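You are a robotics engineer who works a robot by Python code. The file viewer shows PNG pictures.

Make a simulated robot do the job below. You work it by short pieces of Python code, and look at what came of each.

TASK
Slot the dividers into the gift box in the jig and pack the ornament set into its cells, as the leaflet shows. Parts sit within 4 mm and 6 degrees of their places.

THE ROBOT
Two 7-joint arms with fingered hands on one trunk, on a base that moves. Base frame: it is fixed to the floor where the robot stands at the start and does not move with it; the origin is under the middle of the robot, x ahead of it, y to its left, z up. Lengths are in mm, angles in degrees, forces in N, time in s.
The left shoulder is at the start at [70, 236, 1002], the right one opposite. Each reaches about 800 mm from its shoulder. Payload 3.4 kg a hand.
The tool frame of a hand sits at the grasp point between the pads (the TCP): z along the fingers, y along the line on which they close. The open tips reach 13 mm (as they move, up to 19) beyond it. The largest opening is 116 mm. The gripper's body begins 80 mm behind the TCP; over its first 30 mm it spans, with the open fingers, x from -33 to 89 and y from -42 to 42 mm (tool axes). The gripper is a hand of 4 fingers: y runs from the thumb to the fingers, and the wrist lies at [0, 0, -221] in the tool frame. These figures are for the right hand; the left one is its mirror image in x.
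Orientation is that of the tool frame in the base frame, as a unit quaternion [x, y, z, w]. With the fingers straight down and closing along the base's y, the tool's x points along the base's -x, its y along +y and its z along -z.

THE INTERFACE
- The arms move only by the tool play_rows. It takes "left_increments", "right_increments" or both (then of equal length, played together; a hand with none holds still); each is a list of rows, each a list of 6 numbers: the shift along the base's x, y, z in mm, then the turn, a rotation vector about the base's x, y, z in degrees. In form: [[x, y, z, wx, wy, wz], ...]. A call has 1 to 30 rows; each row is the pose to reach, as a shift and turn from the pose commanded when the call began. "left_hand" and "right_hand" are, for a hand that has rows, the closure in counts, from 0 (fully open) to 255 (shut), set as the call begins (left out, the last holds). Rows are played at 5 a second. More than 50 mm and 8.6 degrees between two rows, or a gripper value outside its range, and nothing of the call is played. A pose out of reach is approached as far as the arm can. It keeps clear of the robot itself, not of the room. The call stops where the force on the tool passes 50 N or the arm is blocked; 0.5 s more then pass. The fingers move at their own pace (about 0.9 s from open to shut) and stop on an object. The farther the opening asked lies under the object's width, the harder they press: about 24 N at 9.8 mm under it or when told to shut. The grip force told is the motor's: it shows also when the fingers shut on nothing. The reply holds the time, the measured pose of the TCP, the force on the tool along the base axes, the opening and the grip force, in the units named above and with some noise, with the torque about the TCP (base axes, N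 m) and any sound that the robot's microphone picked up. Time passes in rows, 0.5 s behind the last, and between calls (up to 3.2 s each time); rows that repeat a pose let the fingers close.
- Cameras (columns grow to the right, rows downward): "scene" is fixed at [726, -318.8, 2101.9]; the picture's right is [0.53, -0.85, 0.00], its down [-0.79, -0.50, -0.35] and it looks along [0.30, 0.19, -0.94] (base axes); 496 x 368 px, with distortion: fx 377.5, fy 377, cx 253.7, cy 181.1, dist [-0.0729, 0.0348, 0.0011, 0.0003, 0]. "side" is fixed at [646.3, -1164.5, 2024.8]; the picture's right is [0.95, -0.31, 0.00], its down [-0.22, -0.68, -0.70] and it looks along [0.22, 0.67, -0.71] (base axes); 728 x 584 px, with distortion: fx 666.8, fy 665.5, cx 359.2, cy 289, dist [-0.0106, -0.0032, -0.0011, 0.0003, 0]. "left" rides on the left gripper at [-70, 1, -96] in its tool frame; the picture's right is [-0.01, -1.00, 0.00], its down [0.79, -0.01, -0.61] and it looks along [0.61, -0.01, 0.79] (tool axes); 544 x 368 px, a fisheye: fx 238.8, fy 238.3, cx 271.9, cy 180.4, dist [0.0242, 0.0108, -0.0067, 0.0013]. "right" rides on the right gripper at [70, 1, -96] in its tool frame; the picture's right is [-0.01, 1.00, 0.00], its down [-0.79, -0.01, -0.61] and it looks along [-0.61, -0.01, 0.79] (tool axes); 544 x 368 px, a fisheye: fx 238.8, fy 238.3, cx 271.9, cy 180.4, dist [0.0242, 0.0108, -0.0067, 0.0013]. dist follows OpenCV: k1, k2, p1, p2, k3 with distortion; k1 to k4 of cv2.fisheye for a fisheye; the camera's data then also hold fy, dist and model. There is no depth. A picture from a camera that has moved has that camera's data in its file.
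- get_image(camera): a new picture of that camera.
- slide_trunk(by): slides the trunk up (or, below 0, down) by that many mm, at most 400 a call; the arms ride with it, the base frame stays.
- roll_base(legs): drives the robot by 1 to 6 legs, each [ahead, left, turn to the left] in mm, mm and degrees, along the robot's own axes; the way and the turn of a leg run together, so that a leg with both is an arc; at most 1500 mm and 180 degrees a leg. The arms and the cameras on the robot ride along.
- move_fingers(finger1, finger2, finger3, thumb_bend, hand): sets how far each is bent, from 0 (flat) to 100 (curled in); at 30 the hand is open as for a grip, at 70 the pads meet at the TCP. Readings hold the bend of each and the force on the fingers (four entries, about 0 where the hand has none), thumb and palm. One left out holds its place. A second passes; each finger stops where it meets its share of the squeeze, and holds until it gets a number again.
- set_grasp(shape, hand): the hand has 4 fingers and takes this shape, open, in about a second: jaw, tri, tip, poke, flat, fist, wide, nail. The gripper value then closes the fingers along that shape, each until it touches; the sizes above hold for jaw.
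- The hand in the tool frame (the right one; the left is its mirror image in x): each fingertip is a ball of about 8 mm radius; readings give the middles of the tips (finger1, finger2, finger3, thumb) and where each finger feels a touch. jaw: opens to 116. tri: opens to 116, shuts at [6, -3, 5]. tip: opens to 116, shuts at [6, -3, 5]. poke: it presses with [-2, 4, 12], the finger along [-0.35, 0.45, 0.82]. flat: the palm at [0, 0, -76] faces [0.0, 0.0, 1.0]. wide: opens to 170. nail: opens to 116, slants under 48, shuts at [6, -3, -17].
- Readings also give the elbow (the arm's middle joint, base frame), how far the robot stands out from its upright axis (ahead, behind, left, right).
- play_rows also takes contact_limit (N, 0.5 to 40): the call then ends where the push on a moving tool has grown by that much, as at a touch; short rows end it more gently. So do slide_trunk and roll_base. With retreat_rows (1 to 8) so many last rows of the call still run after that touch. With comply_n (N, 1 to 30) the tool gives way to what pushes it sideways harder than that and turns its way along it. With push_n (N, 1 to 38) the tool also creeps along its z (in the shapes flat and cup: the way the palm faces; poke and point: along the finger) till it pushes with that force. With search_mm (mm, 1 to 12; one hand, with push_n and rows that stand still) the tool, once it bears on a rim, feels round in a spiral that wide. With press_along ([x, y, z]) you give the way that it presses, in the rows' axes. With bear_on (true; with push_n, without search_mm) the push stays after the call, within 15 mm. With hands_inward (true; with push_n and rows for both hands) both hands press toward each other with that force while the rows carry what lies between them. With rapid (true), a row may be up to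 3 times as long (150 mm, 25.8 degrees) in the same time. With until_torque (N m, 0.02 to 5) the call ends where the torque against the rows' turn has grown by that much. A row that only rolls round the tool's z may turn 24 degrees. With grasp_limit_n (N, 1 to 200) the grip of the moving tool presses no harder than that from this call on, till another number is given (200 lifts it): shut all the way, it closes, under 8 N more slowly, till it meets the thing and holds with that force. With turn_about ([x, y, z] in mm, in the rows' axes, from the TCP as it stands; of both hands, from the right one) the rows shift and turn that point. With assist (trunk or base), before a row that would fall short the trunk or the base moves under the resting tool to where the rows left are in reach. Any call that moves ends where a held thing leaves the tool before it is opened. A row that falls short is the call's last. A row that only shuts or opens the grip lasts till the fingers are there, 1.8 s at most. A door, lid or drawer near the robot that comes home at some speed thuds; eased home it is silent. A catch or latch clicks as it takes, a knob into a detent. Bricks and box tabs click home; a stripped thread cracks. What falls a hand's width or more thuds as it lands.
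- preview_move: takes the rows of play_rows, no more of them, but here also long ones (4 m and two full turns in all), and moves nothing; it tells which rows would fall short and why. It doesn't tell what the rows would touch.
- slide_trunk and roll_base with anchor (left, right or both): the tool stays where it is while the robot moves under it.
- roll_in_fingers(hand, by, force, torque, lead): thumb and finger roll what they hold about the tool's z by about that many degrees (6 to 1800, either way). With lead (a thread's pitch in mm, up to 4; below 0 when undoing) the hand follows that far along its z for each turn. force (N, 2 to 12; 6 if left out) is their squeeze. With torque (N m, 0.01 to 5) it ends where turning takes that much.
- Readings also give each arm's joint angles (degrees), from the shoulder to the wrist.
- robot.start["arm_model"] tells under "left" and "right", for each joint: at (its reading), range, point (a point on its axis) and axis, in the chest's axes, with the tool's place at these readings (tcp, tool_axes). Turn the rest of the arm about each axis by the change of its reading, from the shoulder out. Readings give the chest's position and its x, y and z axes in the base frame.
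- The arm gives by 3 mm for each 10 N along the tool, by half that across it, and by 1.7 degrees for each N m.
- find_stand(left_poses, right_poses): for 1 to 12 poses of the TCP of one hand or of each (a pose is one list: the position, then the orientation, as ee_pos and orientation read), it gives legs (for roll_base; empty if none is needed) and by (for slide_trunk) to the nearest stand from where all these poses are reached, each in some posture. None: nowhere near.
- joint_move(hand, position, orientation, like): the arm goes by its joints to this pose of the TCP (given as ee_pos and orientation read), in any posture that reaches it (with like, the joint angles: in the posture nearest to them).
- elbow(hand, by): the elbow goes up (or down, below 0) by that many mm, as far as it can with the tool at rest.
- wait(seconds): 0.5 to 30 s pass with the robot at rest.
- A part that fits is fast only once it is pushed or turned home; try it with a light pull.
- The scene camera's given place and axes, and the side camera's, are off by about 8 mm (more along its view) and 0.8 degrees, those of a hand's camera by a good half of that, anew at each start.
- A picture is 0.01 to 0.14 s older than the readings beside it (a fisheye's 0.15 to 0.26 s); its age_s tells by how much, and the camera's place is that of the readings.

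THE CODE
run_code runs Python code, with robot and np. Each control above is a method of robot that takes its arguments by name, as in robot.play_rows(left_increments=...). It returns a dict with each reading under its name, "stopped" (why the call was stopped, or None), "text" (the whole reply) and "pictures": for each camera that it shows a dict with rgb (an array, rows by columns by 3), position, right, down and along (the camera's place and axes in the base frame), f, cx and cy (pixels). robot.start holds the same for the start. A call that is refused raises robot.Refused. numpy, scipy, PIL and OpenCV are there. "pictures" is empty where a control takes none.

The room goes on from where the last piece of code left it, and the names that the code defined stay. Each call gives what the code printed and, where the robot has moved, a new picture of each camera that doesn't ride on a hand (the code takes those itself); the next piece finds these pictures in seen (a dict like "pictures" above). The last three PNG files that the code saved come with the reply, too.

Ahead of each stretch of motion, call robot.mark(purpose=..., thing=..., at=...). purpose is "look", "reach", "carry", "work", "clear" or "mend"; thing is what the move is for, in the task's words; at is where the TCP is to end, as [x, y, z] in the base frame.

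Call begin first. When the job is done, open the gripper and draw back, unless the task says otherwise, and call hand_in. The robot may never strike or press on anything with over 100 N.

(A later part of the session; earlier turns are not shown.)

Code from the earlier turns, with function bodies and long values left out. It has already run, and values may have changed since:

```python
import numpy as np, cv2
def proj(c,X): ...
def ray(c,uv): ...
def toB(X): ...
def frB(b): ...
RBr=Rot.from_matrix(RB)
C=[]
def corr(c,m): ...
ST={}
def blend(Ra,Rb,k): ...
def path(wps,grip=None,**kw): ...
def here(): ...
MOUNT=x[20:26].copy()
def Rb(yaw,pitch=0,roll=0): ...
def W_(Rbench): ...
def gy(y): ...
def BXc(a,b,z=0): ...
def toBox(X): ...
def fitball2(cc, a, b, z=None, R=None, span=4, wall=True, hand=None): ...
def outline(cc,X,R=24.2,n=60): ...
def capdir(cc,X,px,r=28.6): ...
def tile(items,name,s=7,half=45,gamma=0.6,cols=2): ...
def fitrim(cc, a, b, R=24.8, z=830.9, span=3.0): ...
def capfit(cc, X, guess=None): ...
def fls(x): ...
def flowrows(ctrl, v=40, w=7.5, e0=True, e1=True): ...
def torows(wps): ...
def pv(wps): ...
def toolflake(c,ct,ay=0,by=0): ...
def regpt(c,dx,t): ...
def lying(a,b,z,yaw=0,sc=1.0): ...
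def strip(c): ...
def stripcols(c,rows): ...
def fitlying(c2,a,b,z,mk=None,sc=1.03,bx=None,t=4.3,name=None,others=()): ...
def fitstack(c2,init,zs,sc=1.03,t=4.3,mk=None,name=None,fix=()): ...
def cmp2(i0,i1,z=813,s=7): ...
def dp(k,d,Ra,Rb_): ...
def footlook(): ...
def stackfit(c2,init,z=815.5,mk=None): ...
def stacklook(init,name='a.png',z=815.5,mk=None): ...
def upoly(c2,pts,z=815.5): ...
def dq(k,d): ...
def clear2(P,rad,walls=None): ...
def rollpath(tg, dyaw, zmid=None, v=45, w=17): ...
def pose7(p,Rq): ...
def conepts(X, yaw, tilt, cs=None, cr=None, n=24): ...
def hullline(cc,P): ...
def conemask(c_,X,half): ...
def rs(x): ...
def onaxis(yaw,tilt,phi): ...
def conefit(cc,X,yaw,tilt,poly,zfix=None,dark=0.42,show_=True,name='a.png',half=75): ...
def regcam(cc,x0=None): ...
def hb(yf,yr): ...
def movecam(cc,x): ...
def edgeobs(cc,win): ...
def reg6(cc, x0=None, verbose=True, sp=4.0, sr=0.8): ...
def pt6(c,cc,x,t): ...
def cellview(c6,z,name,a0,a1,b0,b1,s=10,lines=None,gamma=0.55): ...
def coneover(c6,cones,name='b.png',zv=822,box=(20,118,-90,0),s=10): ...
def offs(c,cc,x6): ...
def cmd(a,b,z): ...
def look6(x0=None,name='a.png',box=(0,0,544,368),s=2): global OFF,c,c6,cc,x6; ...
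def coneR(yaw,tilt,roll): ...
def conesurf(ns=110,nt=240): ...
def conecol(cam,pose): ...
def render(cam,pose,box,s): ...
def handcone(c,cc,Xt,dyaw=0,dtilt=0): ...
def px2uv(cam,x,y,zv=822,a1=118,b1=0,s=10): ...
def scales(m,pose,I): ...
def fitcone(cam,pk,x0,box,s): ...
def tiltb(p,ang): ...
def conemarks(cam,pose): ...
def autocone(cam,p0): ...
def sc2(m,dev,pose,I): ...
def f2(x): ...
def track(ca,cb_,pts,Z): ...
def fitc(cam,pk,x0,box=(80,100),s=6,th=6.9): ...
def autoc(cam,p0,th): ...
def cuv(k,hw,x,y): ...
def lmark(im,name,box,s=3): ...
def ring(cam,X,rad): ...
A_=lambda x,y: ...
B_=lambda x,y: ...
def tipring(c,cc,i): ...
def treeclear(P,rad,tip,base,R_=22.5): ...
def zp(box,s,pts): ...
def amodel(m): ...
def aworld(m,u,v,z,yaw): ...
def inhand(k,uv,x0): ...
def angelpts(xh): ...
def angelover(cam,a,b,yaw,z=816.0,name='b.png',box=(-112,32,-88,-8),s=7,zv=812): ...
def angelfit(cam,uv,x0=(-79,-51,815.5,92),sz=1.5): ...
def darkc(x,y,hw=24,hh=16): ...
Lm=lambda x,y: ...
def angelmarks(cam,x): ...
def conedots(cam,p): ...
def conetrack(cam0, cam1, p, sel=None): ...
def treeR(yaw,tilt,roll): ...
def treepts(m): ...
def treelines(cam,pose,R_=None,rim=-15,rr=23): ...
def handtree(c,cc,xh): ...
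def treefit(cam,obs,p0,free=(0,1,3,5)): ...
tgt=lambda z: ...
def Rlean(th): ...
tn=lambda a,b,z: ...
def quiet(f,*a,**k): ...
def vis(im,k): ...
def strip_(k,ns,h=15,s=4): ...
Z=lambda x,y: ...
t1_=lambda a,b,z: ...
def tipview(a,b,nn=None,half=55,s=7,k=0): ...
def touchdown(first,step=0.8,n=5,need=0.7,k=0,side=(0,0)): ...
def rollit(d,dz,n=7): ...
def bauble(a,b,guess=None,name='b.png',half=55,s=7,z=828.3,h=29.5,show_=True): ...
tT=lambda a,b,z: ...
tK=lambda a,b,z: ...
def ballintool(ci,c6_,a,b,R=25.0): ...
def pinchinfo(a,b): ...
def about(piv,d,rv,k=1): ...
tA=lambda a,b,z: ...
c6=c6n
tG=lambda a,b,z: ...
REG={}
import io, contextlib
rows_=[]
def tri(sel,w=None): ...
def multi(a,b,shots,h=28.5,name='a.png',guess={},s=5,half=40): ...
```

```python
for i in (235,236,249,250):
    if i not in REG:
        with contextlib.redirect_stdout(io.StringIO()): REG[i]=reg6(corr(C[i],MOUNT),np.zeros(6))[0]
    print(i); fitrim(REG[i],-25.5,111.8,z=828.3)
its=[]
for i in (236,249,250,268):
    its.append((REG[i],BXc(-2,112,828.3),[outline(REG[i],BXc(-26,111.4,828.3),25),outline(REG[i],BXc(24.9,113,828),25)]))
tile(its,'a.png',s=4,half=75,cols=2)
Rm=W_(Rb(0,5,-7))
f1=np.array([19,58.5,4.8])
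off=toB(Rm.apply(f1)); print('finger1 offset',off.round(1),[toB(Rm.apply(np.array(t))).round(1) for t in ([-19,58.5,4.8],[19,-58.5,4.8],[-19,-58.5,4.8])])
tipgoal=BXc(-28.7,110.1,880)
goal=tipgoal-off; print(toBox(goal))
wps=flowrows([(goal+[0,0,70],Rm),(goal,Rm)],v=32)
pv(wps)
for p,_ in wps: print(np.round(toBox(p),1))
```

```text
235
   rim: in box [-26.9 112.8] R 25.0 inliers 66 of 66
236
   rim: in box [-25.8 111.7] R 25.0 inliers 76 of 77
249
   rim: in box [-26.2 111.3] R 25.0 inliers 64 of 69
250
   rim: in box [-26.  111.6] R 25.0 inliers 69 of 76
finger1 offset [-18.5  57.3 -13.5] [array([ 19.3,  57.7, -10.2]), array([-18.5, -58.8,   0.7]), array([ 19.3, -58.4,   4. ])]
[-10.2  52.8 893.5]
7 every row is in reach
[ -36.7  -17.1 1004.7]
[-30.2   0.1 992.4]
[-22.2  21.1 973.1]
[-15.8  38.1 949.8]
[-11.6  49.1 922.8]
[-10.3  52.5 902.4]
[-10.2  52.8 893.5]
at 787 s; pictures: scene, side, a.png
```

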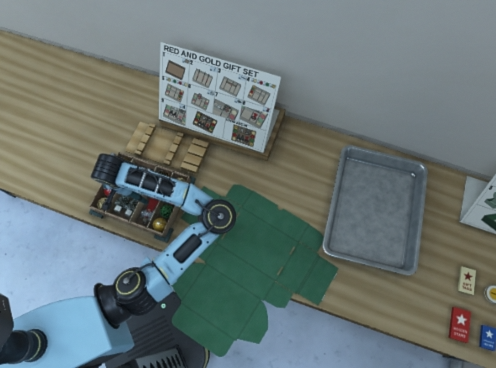

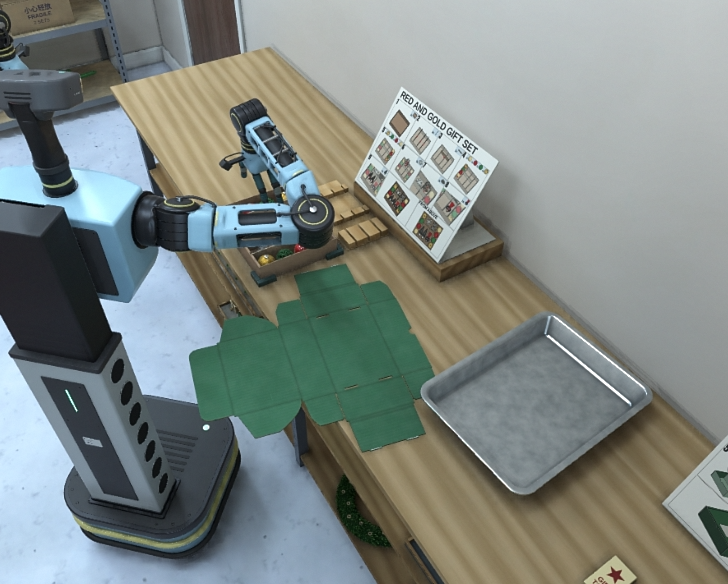

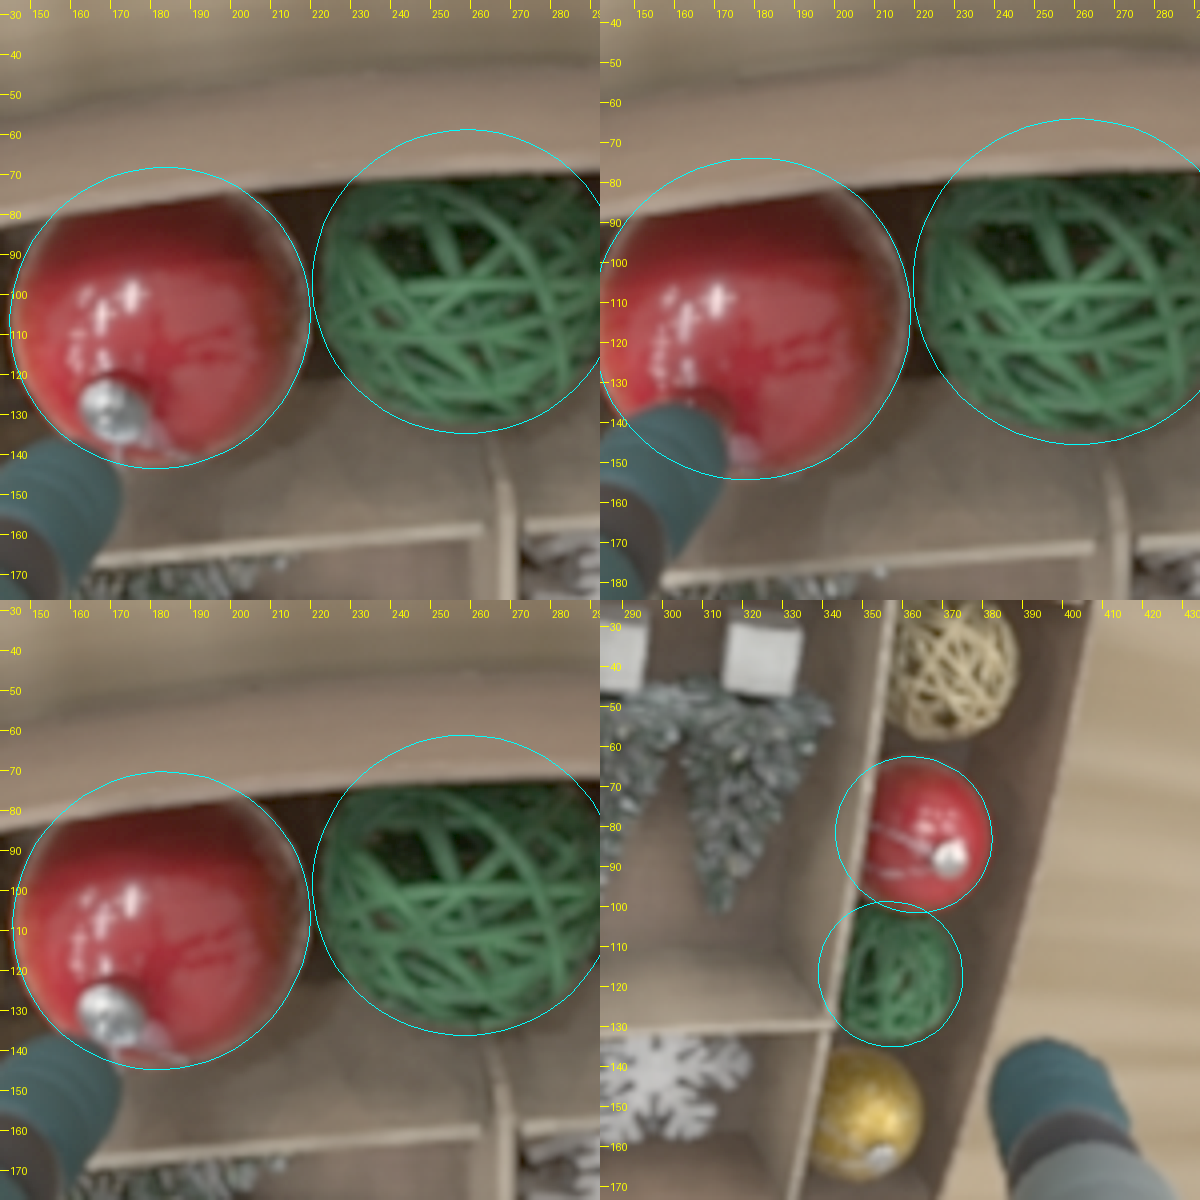

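```python
robot.mark(purpose='mend',thing='left red bauble',at=[float(x) for x in frB(goal+[2,1.5,-14])])
r=path(wps,grip=round(gy(58)))
look6(box=(272,20,472,220),s=4)
X,n=bauble(-26,111.4,h=28.5,name='c.png')
tipview(-26,111.4,(-23.8,112.3),k=0)
```

```text
t 788.6 stop None | est [906.6  92.2 893. ] [-0.07, 5.0, -6.66] meas [906.8  91.6 892.8] F [ 0.2 -0.7 -0.2] M [-0.01, -0.03, 0.0] gap 100.4 grip 0.0 ff [0.2, 0.1, 0.0, 0.0, 0.1, 0.0]
   tips [[18.9, 58.5, 4.0], [-18.7, 57.4, 4.6], [-18.7, -58.0, 5.0], [18.8, -57.9, 5.9]] q [70.6, 51.5, -69.9, 101.8, 74.3, -103.7, 2.8] chest 1137.5 base [387.2 -71.9] 46.0
shot 269
   reg6 [0.07, -0.19, 0.62, -0.26, -0.07, 0.41] {'a-108': (1, 0.0), 'a28': (28, 1.0), 'a108': (42, -1.1), 'b-142': (1, -0.0), 'b-81': (20, -0.2), 'b-14': (46, 0.2), 'b81': (52, -0.1), 'b142': (18, 0.1)} rms 0.26
tcp [ -9.7  51.7 893.8] OFF [ 0.4 -0.6  0.5]
tips [[-28.5, 109.0, 881.2], [9.0, 108.4, 884.0], [9.7, -6.2, 897.5], [-27.5, -6.8, 893.3]]
   rim: in box [-25.9 111.2] R 25.0 inliers 84 of 83
   cap tilt toward u -5.9, toward v -2.6
   cap at [-28.8 109.9 856.6] px [372.7 123.5] upright at [-23.3 112.3]
   rim: in box [-25.9 111.2] R 25.0 inliers 84 of 83
   tilt by rolling [-4.7 -2.5] tip over cap 15.2 off [1.7 0.1 0.1]
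at 789 s; pictures: scene, side, a.png, c.png, b.png
```

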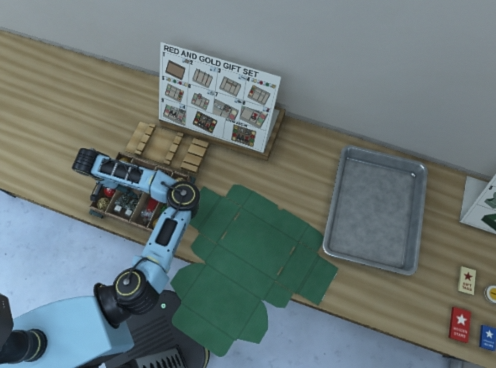

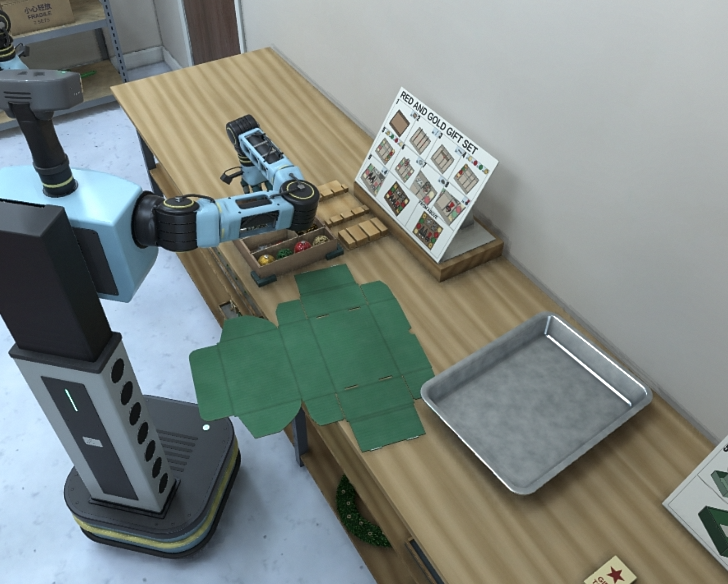

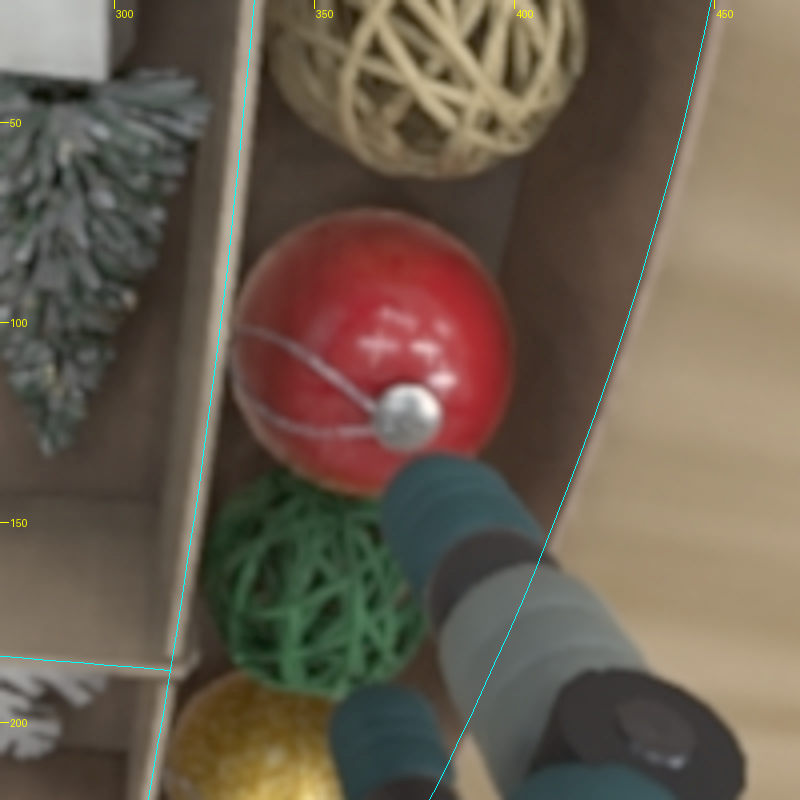

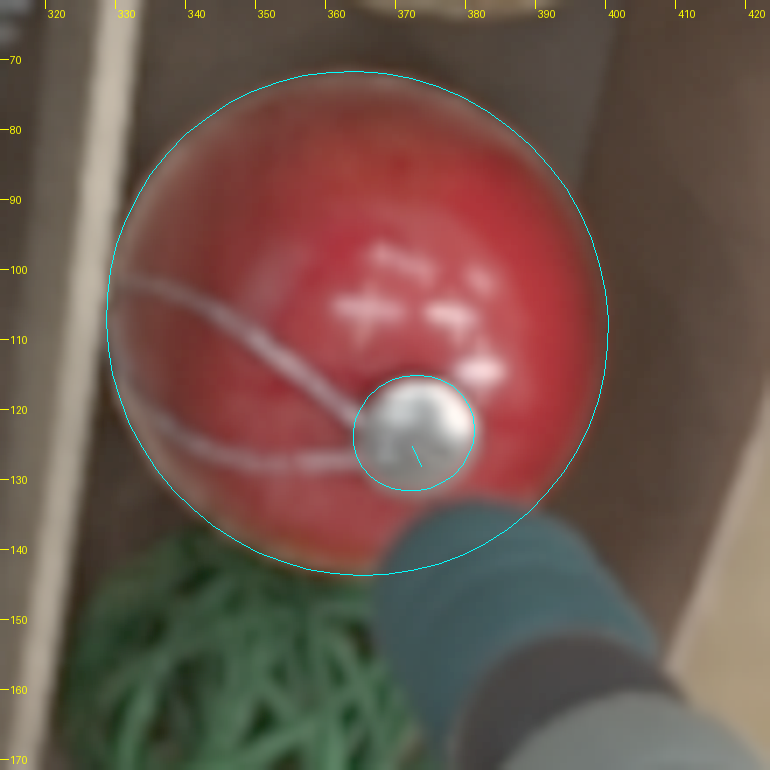

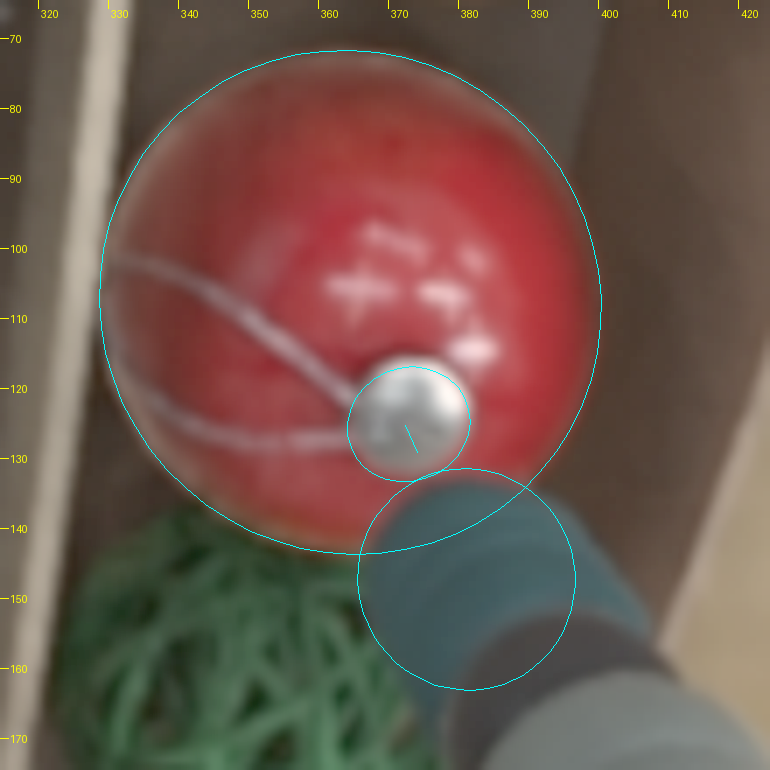

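```python
r=touchdown(14.5,step=0.8,n=6,side=(-0.1,0.9))
look6(box=(292,40,452,200),s=5)
X=tipview(-26,111.3,(-23.5,112.3),k=0)
```

```text
878.9 [0.  0.1 0.2 0.  0.  0.1] None
878.5 [0.1 0.1 0.  0.1 0.  0. ] None
877.6 [0.4 0.  0.  0.  0.1 0.1] [[17.9, 62.3, 11.5], None, None, None]
878.1 [3.2 0.  0.  0.1 0.1 0. ] [[17.9, 65.2, 11.1], None, None, None]
shot 270
   reg6 [-0.37, 0.09, -1.73, -0.03, -0.11, 0.39] {'a28': (32, 0.9), 'a108': (15, -0.8), 'b-81': (18, -0.1), 'b-14': (41, 0.1), 'b81': (54, -0.2), 'b142': (15, 0.3)} rms 0.26
tcp [-10.   53.8 876.5] OFF [ 0.3  1.  -0.4]
tips [[-28.1, 111.4, 864.2], [8.8, 110.6, 867.0], [9.4, -4.1, 880.1], [-27.9, -4.7, 875.8]]
   rim: in box [-25.4 112.5] R 25.1 inliers 78 of 78
   tilt by rolling [-4.4  0.4] tip over cap -1.7 off [ 0.1 -1.3  0. ]
at 791 s; pictures: scene, side, a.png, b.png
```

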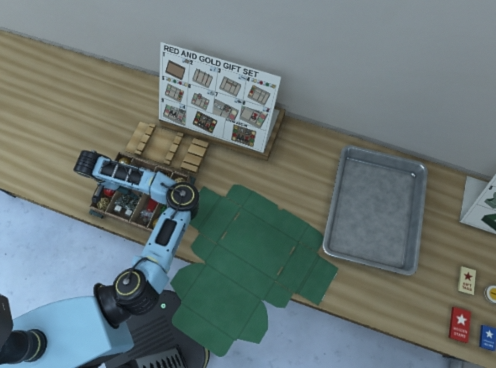

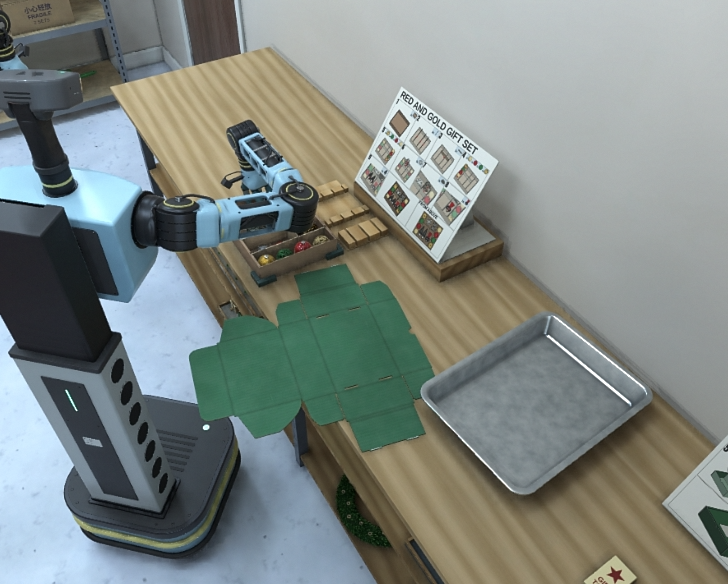

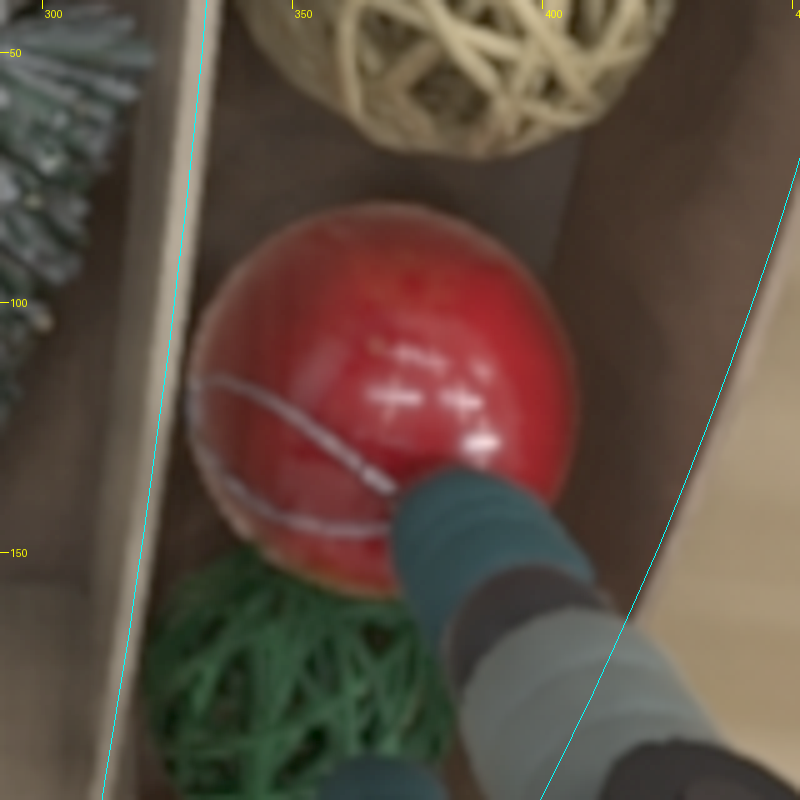

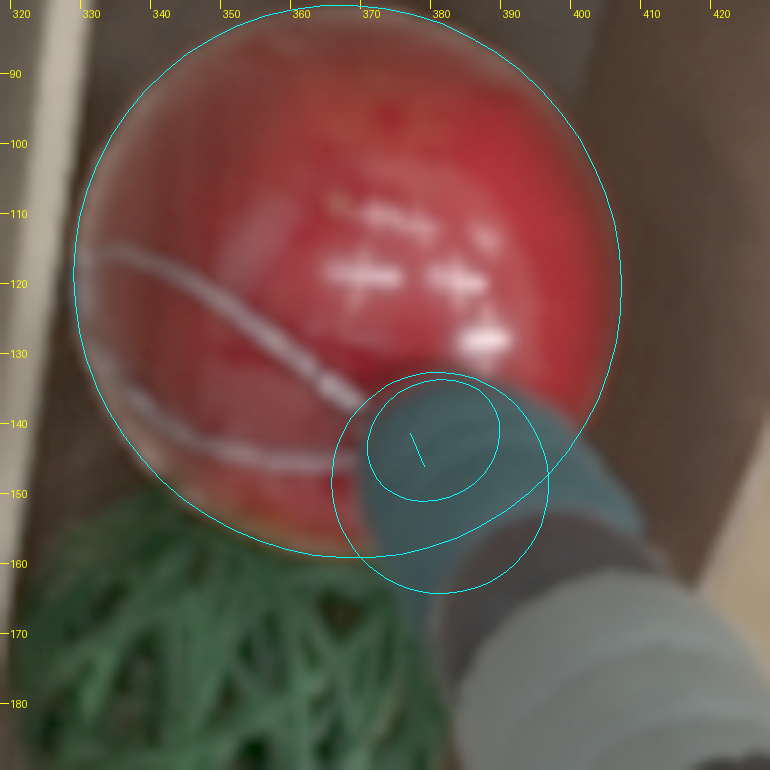

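```python
r=rollit((1.7,0.3),0.4,n=4)
look6(box=(292,40,452,200),s=5)
X=tipview(-25,112.3,(-23.5,112.3),k=0)
```

```text
[4.  0.1 0.1 0.  0.  0. ] [[16.6, 62.9, 10.8], None, None, None] None
shot 271
   reg6 [-0.67, 0.39, -1.6, -0.02, -0.1, 0.42] {'a28': (35, 1.2), 'a108': (15, -1.0), 'b-81': (22, -0.2), 'b-14': (38, 0.1), 'b81': (56, -0.1), 'b142': (17, 0.2)} rms 0.29
tcp [ -9.3  55.2 876.7] OFF [-0.7  1.6 -0.4]
tips [[-28.2, 111.6, 863.7], [9.4, 112.0, 867.2], [10.1, -2.7, 880.2], [-27.2, -3.3, 875.9]]
   rim: in box [-25.  112.9] R 25.1 inliers 80 of 80
   tilt by rolling [-3.4  1.3] tip over cap -2.2 off [-1.1 -2.1 -0. ]
at 792 s; pictures: scene, side, a.png, b.png
```

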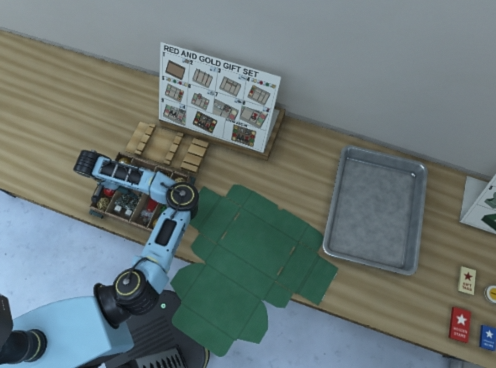

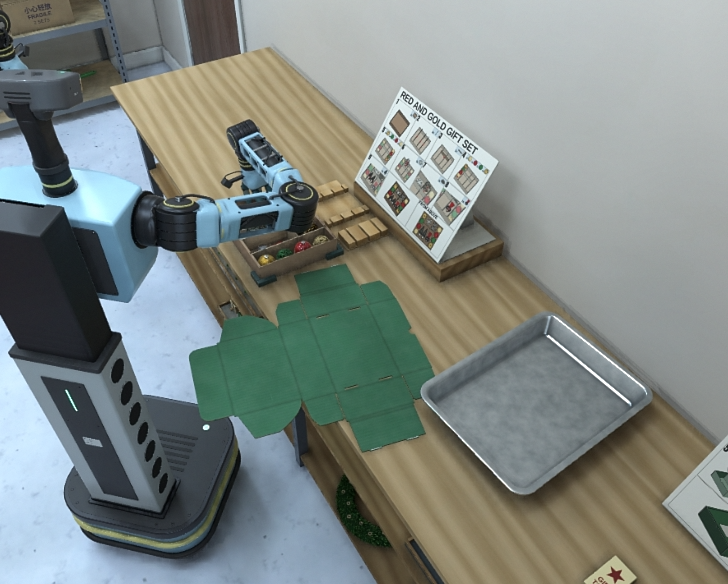

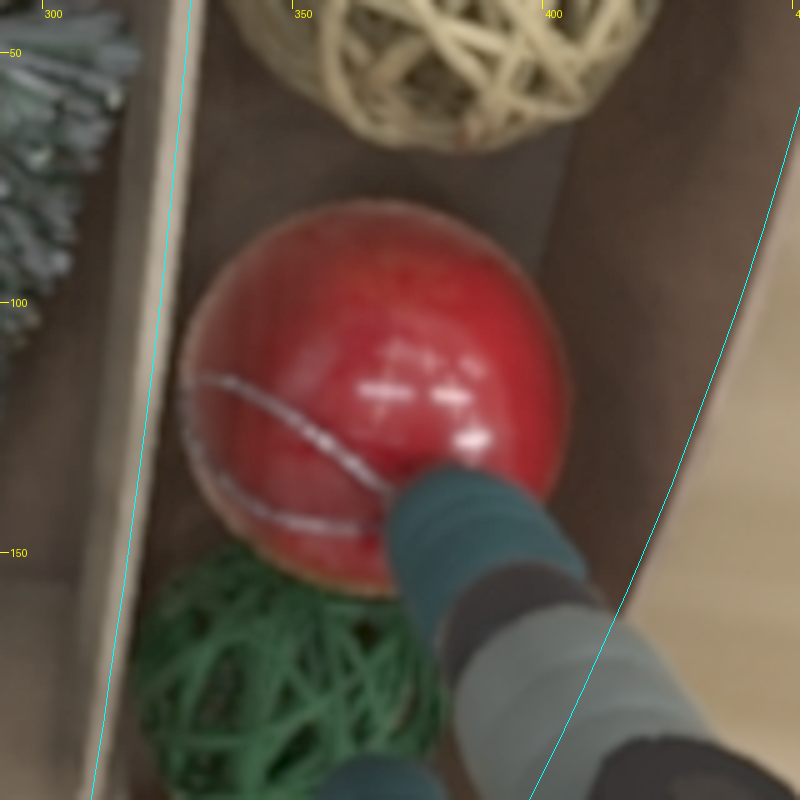

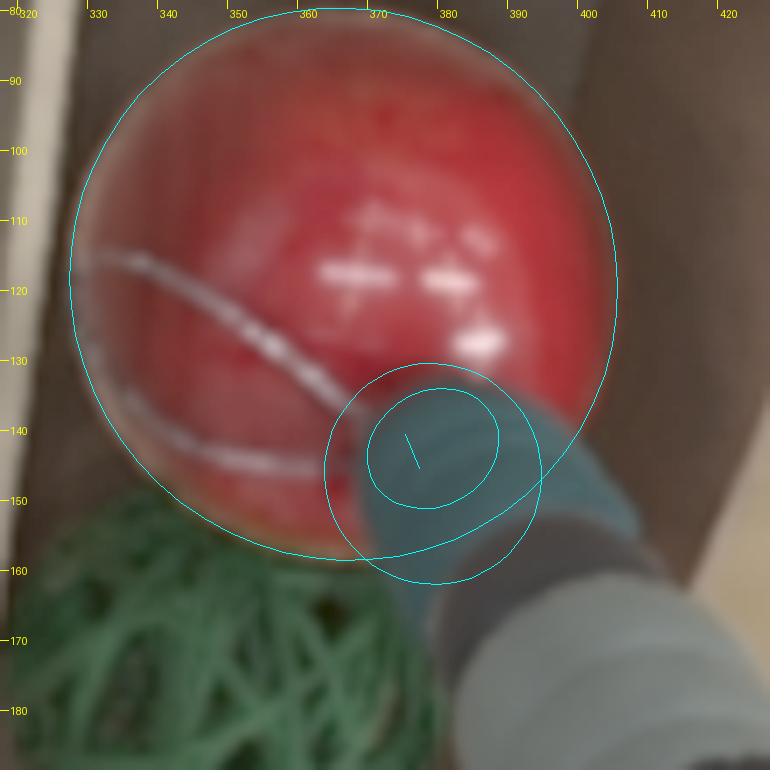

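```python
p0=here()
robot.mark(purpose='clear',thing='left red bauble',at=[float(x) for x in frB(p0+[0.9,0,16])])
r=path([(p0+d,ST['cR']) for d in ([0.4,0,0.3],[0.8,0,0.8],[0.9,0,1.5],[0.9,0,2.4],[0.9,0,3.6],[0.9,0,5.5],[0.9,0,9],[0.9,0,13],[0.9,0,16])])
look6(box=(272,20,472,220),s=4)
X,n=bauble(-25,112.3,h=28.5,name='c.png')
```

```text
t 794.3 stop None | est [908.8  93.6 893. ] [-0.12, 5.17, -6.9] meas [908.8  93.4 892.9] F [ 0.1 -0.1 -0.2] M [0.03, -0.01, -0.01] gap 100.9 grip 0.0 ff [0.1, 0.1, 0.1, 0.0, 0.0, 0.0]
   tips [[19.1, 57.7, 4.7], [-18.7, 57.4, 4.6], [-18.7, -58.0, 5.0], [18.8, -57.9, 5.9]] q [70.6, 50.7, -69.8, 100.8, 73.8, -104.2, 2.4] chest 1136.0 base [387.2 -71.9] 46.0
shot 272
   reg6 [-0.81, 0.99, -2.8, -0.22, -0.24, 0.45] {'a28': (23, 0.7), 'a108': (39, -0.6), 'b-142': (1, -0.0), 'b-81': (22, -0.1), 'b-14': (46, 0.0), 'b81': (56, -0.1), 'b142': (18, 0.2)} rms 0.31
tcp [ -8.1  54.4 890.6] OFF [-0.3  1.1 -2.5]
tips [[-27.0, 110.8, 877.0], [10.7, 111.1, 880.7], [11.3, -3.4, 894.6], [-25.9, -4.1, 890.2]]
   rim: in box [-24.4 111.4] R 25.1 inliers 78 of 81
   cap tilt toward u -1.6, toward v -2.0
   cap at [-25.1 110.4 856.8] px [369.9 129. ] upright at [-23.7 112.2]
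at 794 s; pictures: scene, side, a.png, c.png
```

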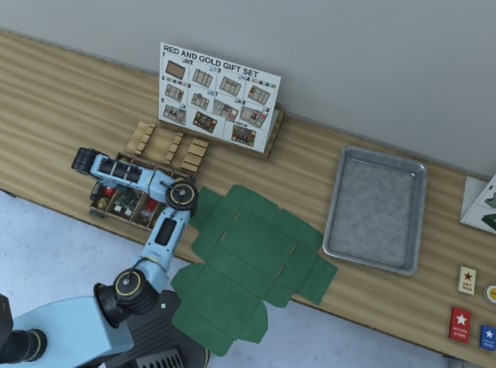

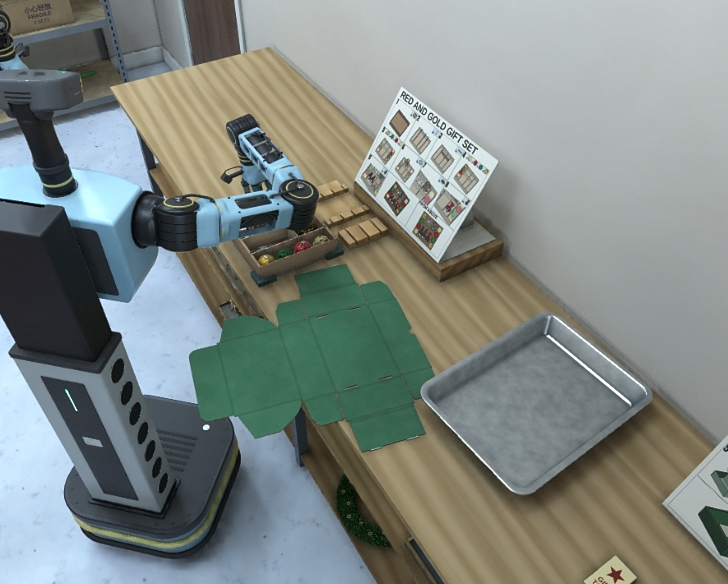

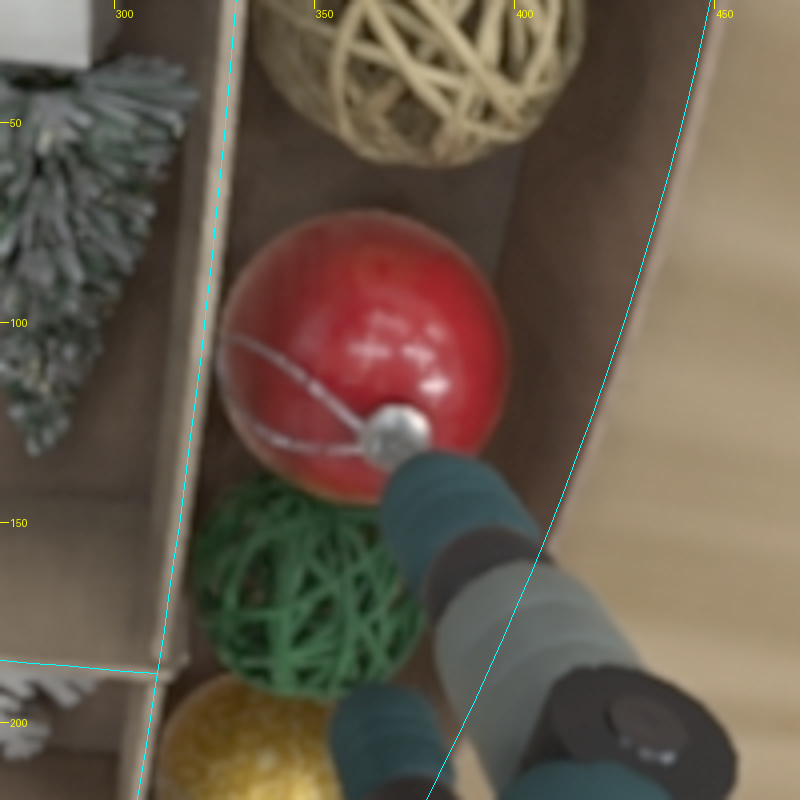

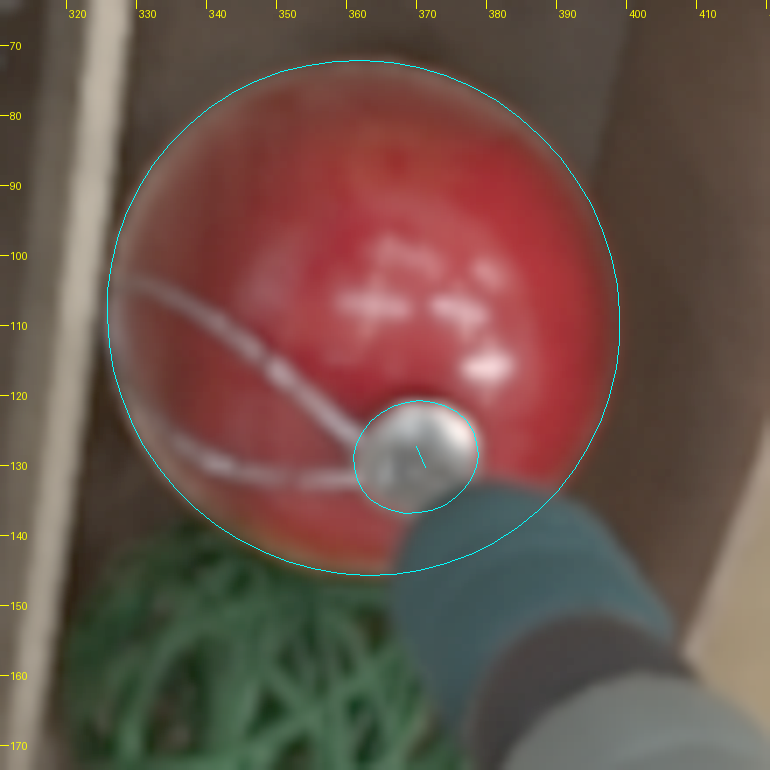

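```python
for k in range(3):
    look6(box=(272,20,472,220),s=4)
    X,n=bauble(-24.5,111.6,h=28.5,show_=False)
p0=here()
c1=p0+np.array([0,0,60.]); c2=np.array(BXc(-15,40,990.)); c3=np.array(BXc(-45,-5,1030.))
Rend=W_(Rb(0,0,0))
wps=flowrows([(c1,None),(c2,blend(ST['cR'],Rend,0.5)),(c3,Rend)],v=32)
pv(wps)
```

```text
shot 273
   reg6 [-0.97, 1.1, -2.86, -0.27, -0.28, 0.47] {'a28': (23, 0.7), 'a108': (41, -0.6), 'b-142': (1, 0.0), 'b-81': (22, -0.2), 'b-14': (47, 0.1), 'b81': (56, -0.1), 'b142': (19, 0.2)} rms 0.33
tcp [ -8.2  54.5 890.6] OFF [-0.4  1.1 -2.5]
tips [[-27.1, 110.8, 876.9], [10.6, 111.2, 880.7], [11.2, -3.4, 894.6], [-26.0, -4.0, 890.2]]
   rim: in box [-24.5 111.4] R 25.1 inliers 80 of 81
   cap tilt toward u -1.6, toward v -1.9
   cap at [-25.3 110.4 856.8] px [370.  128.9] upright at [-23.7 112.2]
shot 274
   reg6 [-0.65, 0.97, -2.81, -0.22, -0.23, 0.44] {'a28': (23, 0.7), 'a108': (39, -0.7), 'b-142': (1, -0.0), 'b-81': (22, -0.1), 'b-14': (46, 0.0), 'b81': (57, -0.1), 'b142': (20, 0.2)} rms 0.31
tcp [ -8.   54.4 890.5] OFF [-0.2  1.  -2.5]
tips [[-26.8, 110.7, 877.0], [10.8, 111.1, 880.6], [11.4, -3.5, 894.5], [-25.8, -4.1, 890.1]]
   rim: in box [-24.3 111.3] R 25.1 inliers 80 of 82
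   cap tilt toward u -1.6, toward v -1.9
   cap at [-25.  110.4 856.8] px [369.9 129. ] upright at [-23.6 112.2]
shot 275
   reg6 [-1.09, 0.95, -2.81, -0.2, -0.3, 0.48] {'a28': (23, 0.7), 'a108': (42, -0.6), 'b-142': (1, -0.0), 'b-81': (23, -0.1), 'b-14': (46, 0.1), 'b81': (55, -0.0), 'b142': (16, 0.1)} rms 0.32
tcp [ -8.3  54.4 890.6] OFF [-0.5  1.1 -2.4]
tips [[-27.2, 110.8, 877.1], [10.4, 111.2, 880.8], [11.1, -3.4, 894.6], [-26.1, -4.1, 890.2]]
   rim: in box [-24.5 111.5] R 25.1 inliers 80 of 81
   cap tilt toward u -1.6, toward v -2.0
   cap at [-25.3 110.5 856.8] px [369.9 129. ] upright at [-23.8 112.3]
8 every row is in reach
at 794 s; pictures: scene, side, a.png
```

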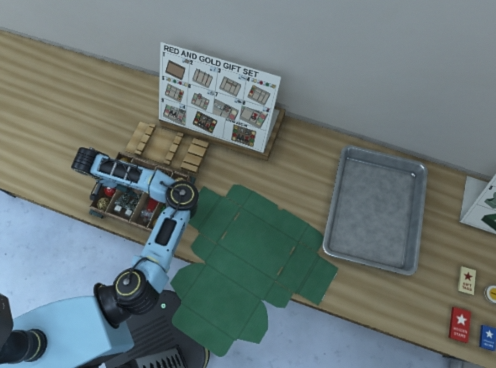

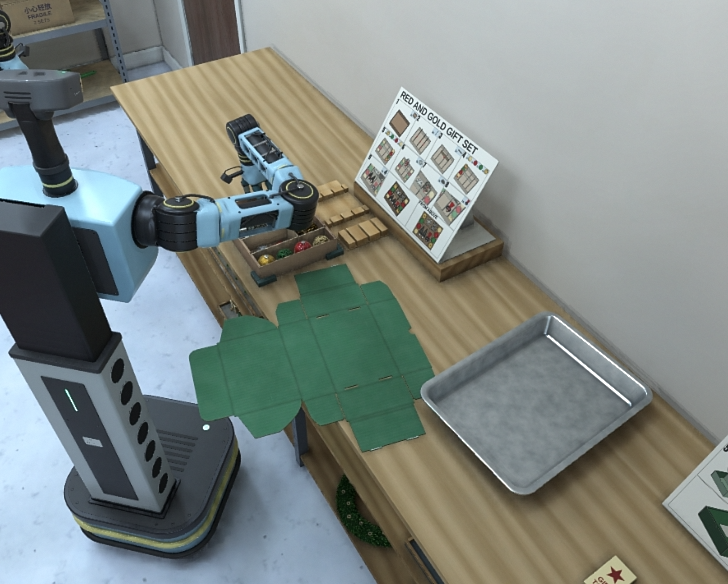

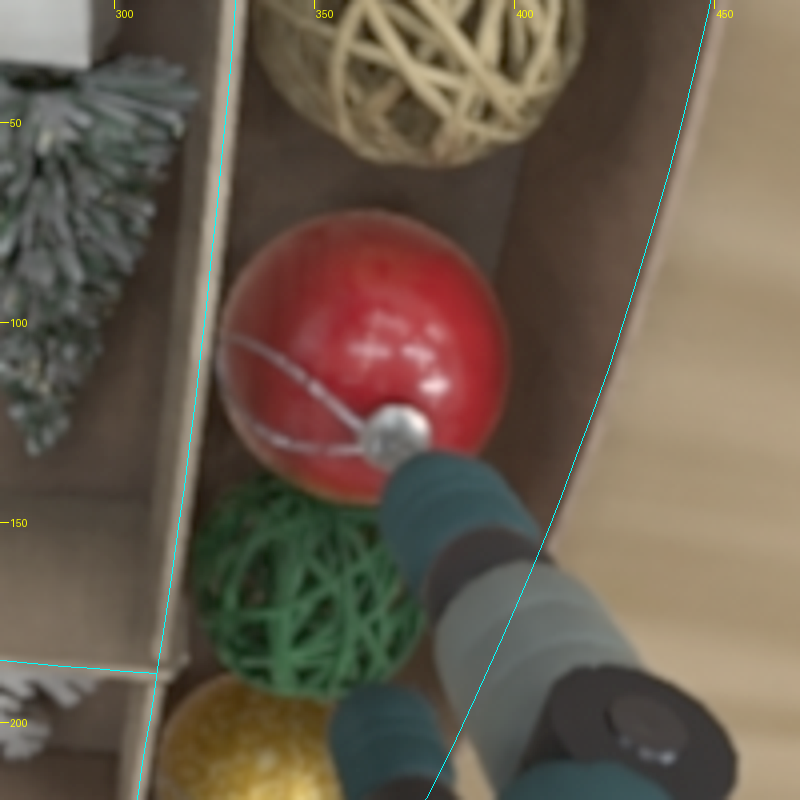

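```python
robot.mark(purpose='clear',thing='gift box with the ornament set',at=[float(x) for x in frB(c3)])
r=path(wps,grip=0)
look6(box=(110,0,434,220),s=4)
for a,b,n in [(-24.5,111.4,'L red'),(83.3,112,'L gold'),(-81,-111.7,'R gold'),(27.2,-112,'R red')]:
    try: print(n); bauble(a,b,h=28.5,show_=False)
    except Exception as e: print(n,'err',e)
for a,b,n in [(-82.4,110.7,'L straw'),(24.9,113,'L green'),(-27,-112.6,'R green'),(82.3,-114.6,'R straw')]:
    try: print(n); fitball2(c6,a,b,z=827.6)
    except Exception as e: print(n,'err',e)
```

```text
t 796.4 stop None | est [ 872.2   36.7 1030.3] [0.31, 0.05, -0.05] meas [ 872.5   37.2 1030.4] F [ 0.1 -0.6 -0.9] M [0.01, -0.02, -0.01] gap 116.1 grip 0.0 ff [0.0, 0.0, 0.0, 0.1, 0.0, 0.0]
   tips [[19.2, 66.1, 5.7], [-18.9, 65.6, 5.1], [-19.2, -66.6, 4.9], [19.1, -65.9, 5.5]] q [86.7, 65.2, -64.7, 114.6, 98.2, -110.8, 6.4] chest 1135.9 base [387.2 -71.9] 46.0
shot 276
   reg6 [1.24, 1.44, -2.67, -0.1, -0.46, 0.35] {'a-108': (76, -0.5), 'a28': (46, 0.5), 'b-142': (25, 0.2), 'b-81': (47, -0.2), 'b-14': (57, 0.2), 'b81': (47, -0.5), 'b142': (13, 0.1)} rms 0.15
tcp [ -42.4   -2.1 1028.2] OFF [ 2.4  2.4 -1.9]
tips [[-62.3, 63.8, 1022.1], [-24.2, 63.7, 1023.1], [-22.4, -68.5, 1023.6], [-60.7, -68.2, 1022.7]]
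L red
   rim: in box [-24.2 110.8] R 25.2 inliers 65 of 87
   cap tilt toward u -2.3, toward v -3.3
   cap at [-25.3 109.2 856.7] px [362.1 105.7] upright at [-23.2 112.3]
L gold
   rim: in box [ 83.7 111.3] R 25.1 inliers 37 of 62
   cap tilt toward u -0.1, toward v -0.9
   cap at [ 83.7 110.9 856.8] px [348.3 177.5] upright at [ 83.8 111.7]
R gold
   rim: in box [ -81.3 -111.5] R 25.1 inliers 61 of 73
   cap tilt toward u 0.0, toward v -3.0
   cap at [ -81.3 -113.   856.8] px [171.  60.] upright at [ -81.4 -110.2]
R red
   rim: in box [  27.1 -111.5] R 25.3 inliers 42 of 66
   cap tilt toward u 0.1, toward v -1.3
   cap at [  27.2 -112.1  856.8] px [186.  142.5] upright at [  27.1 -111. ]
L straw
   ball [834.2 149.  827.6] R 25.3 inliers 22 of 43
   in box [-82.  109.7] inliers 18 of 24 wanted -82.4 110.7
L green
   ball [941.3 152.5 827.6] R 24.1 inliers 47 of 76
   in box [ 24.6 111.8] inliers 45 of 71 wanted 24.9 113
R green
   ball [889.3 -72.2 827.6] R 23.9 inliers 50 of 79
   in box [ -27.  -112.8] inliers 42 of 69 wanted -27 -112.6
R straw
   ball [1003.4  -79.1  827.6] R 29.2 inliers 19 of 29
   in box [  81.1 -117.3] inliers 9 of 18 wanted 82.3 -114.6
at 796 s; pictures: scene, side, a.png
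```

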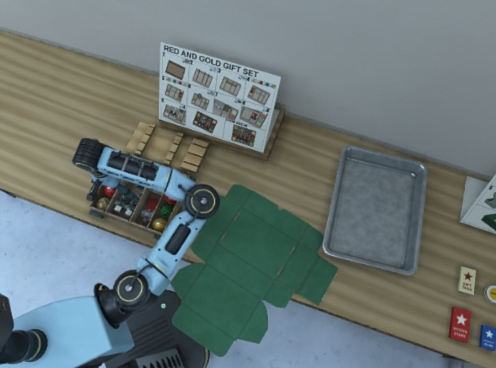

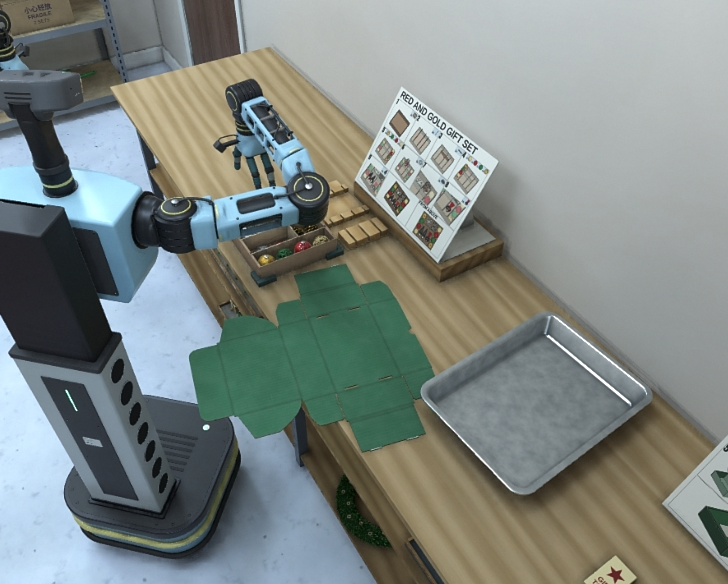

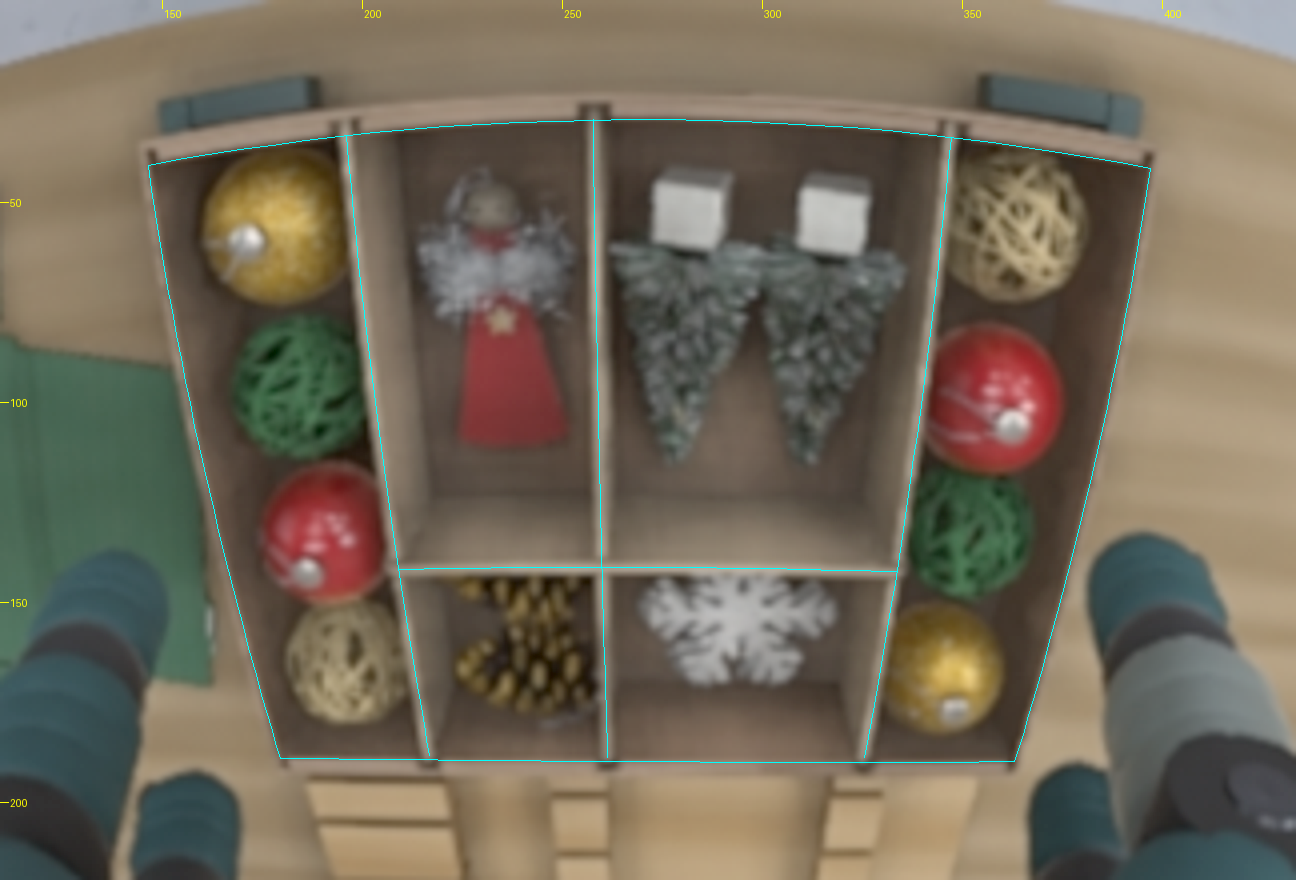

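```python
its=[]
for cam in (REG[264],c6):
    for (a,b) in [(82.3,-114.6)]:
        Xs=BXc(a,b,827.6)
        its.append((cam,Xs,[outline(cam,Xs,24)]))
tile(its,'b.png',s=9,half=36,cols=2)
for k in range(2):
    with contextlib.redirect_stdout(io.StringIO()): look6(name='a.png',box=(110,0,434,220),s=3)
    try: fitrim(c6,82.3,-114.6,R=24,z=827.6)
    except Exception as e: print(e)
    bauble(-24.5,111.4,h=28.5,show_=False)
```

```text
rim: in box [  82.  -114.4] R 24.3 inliers 37 of 76
   rim: in box [-24.2 110.8] R 25.2 inliers 70 of 87
   cap tilt toward u -2.3, toward v -3.2
   cap at [-25.3 109.2 856.7] px [362.1 105.7] upright at [-23.2 112.2]
   rim: in box [  82.1 -114.4] R 24.4 inliers 41 of 77
   rim: in box [-24.1 110.9] R 25.3 inliers 66 of 87
   cap tilt toward u -2.4, toward v -3.3
   cap at [-25.3 109.2 856.7] px [362.1 105.7] upright at [-23.1 112.3]
at 796 s; pictures: b.png, a.png
```

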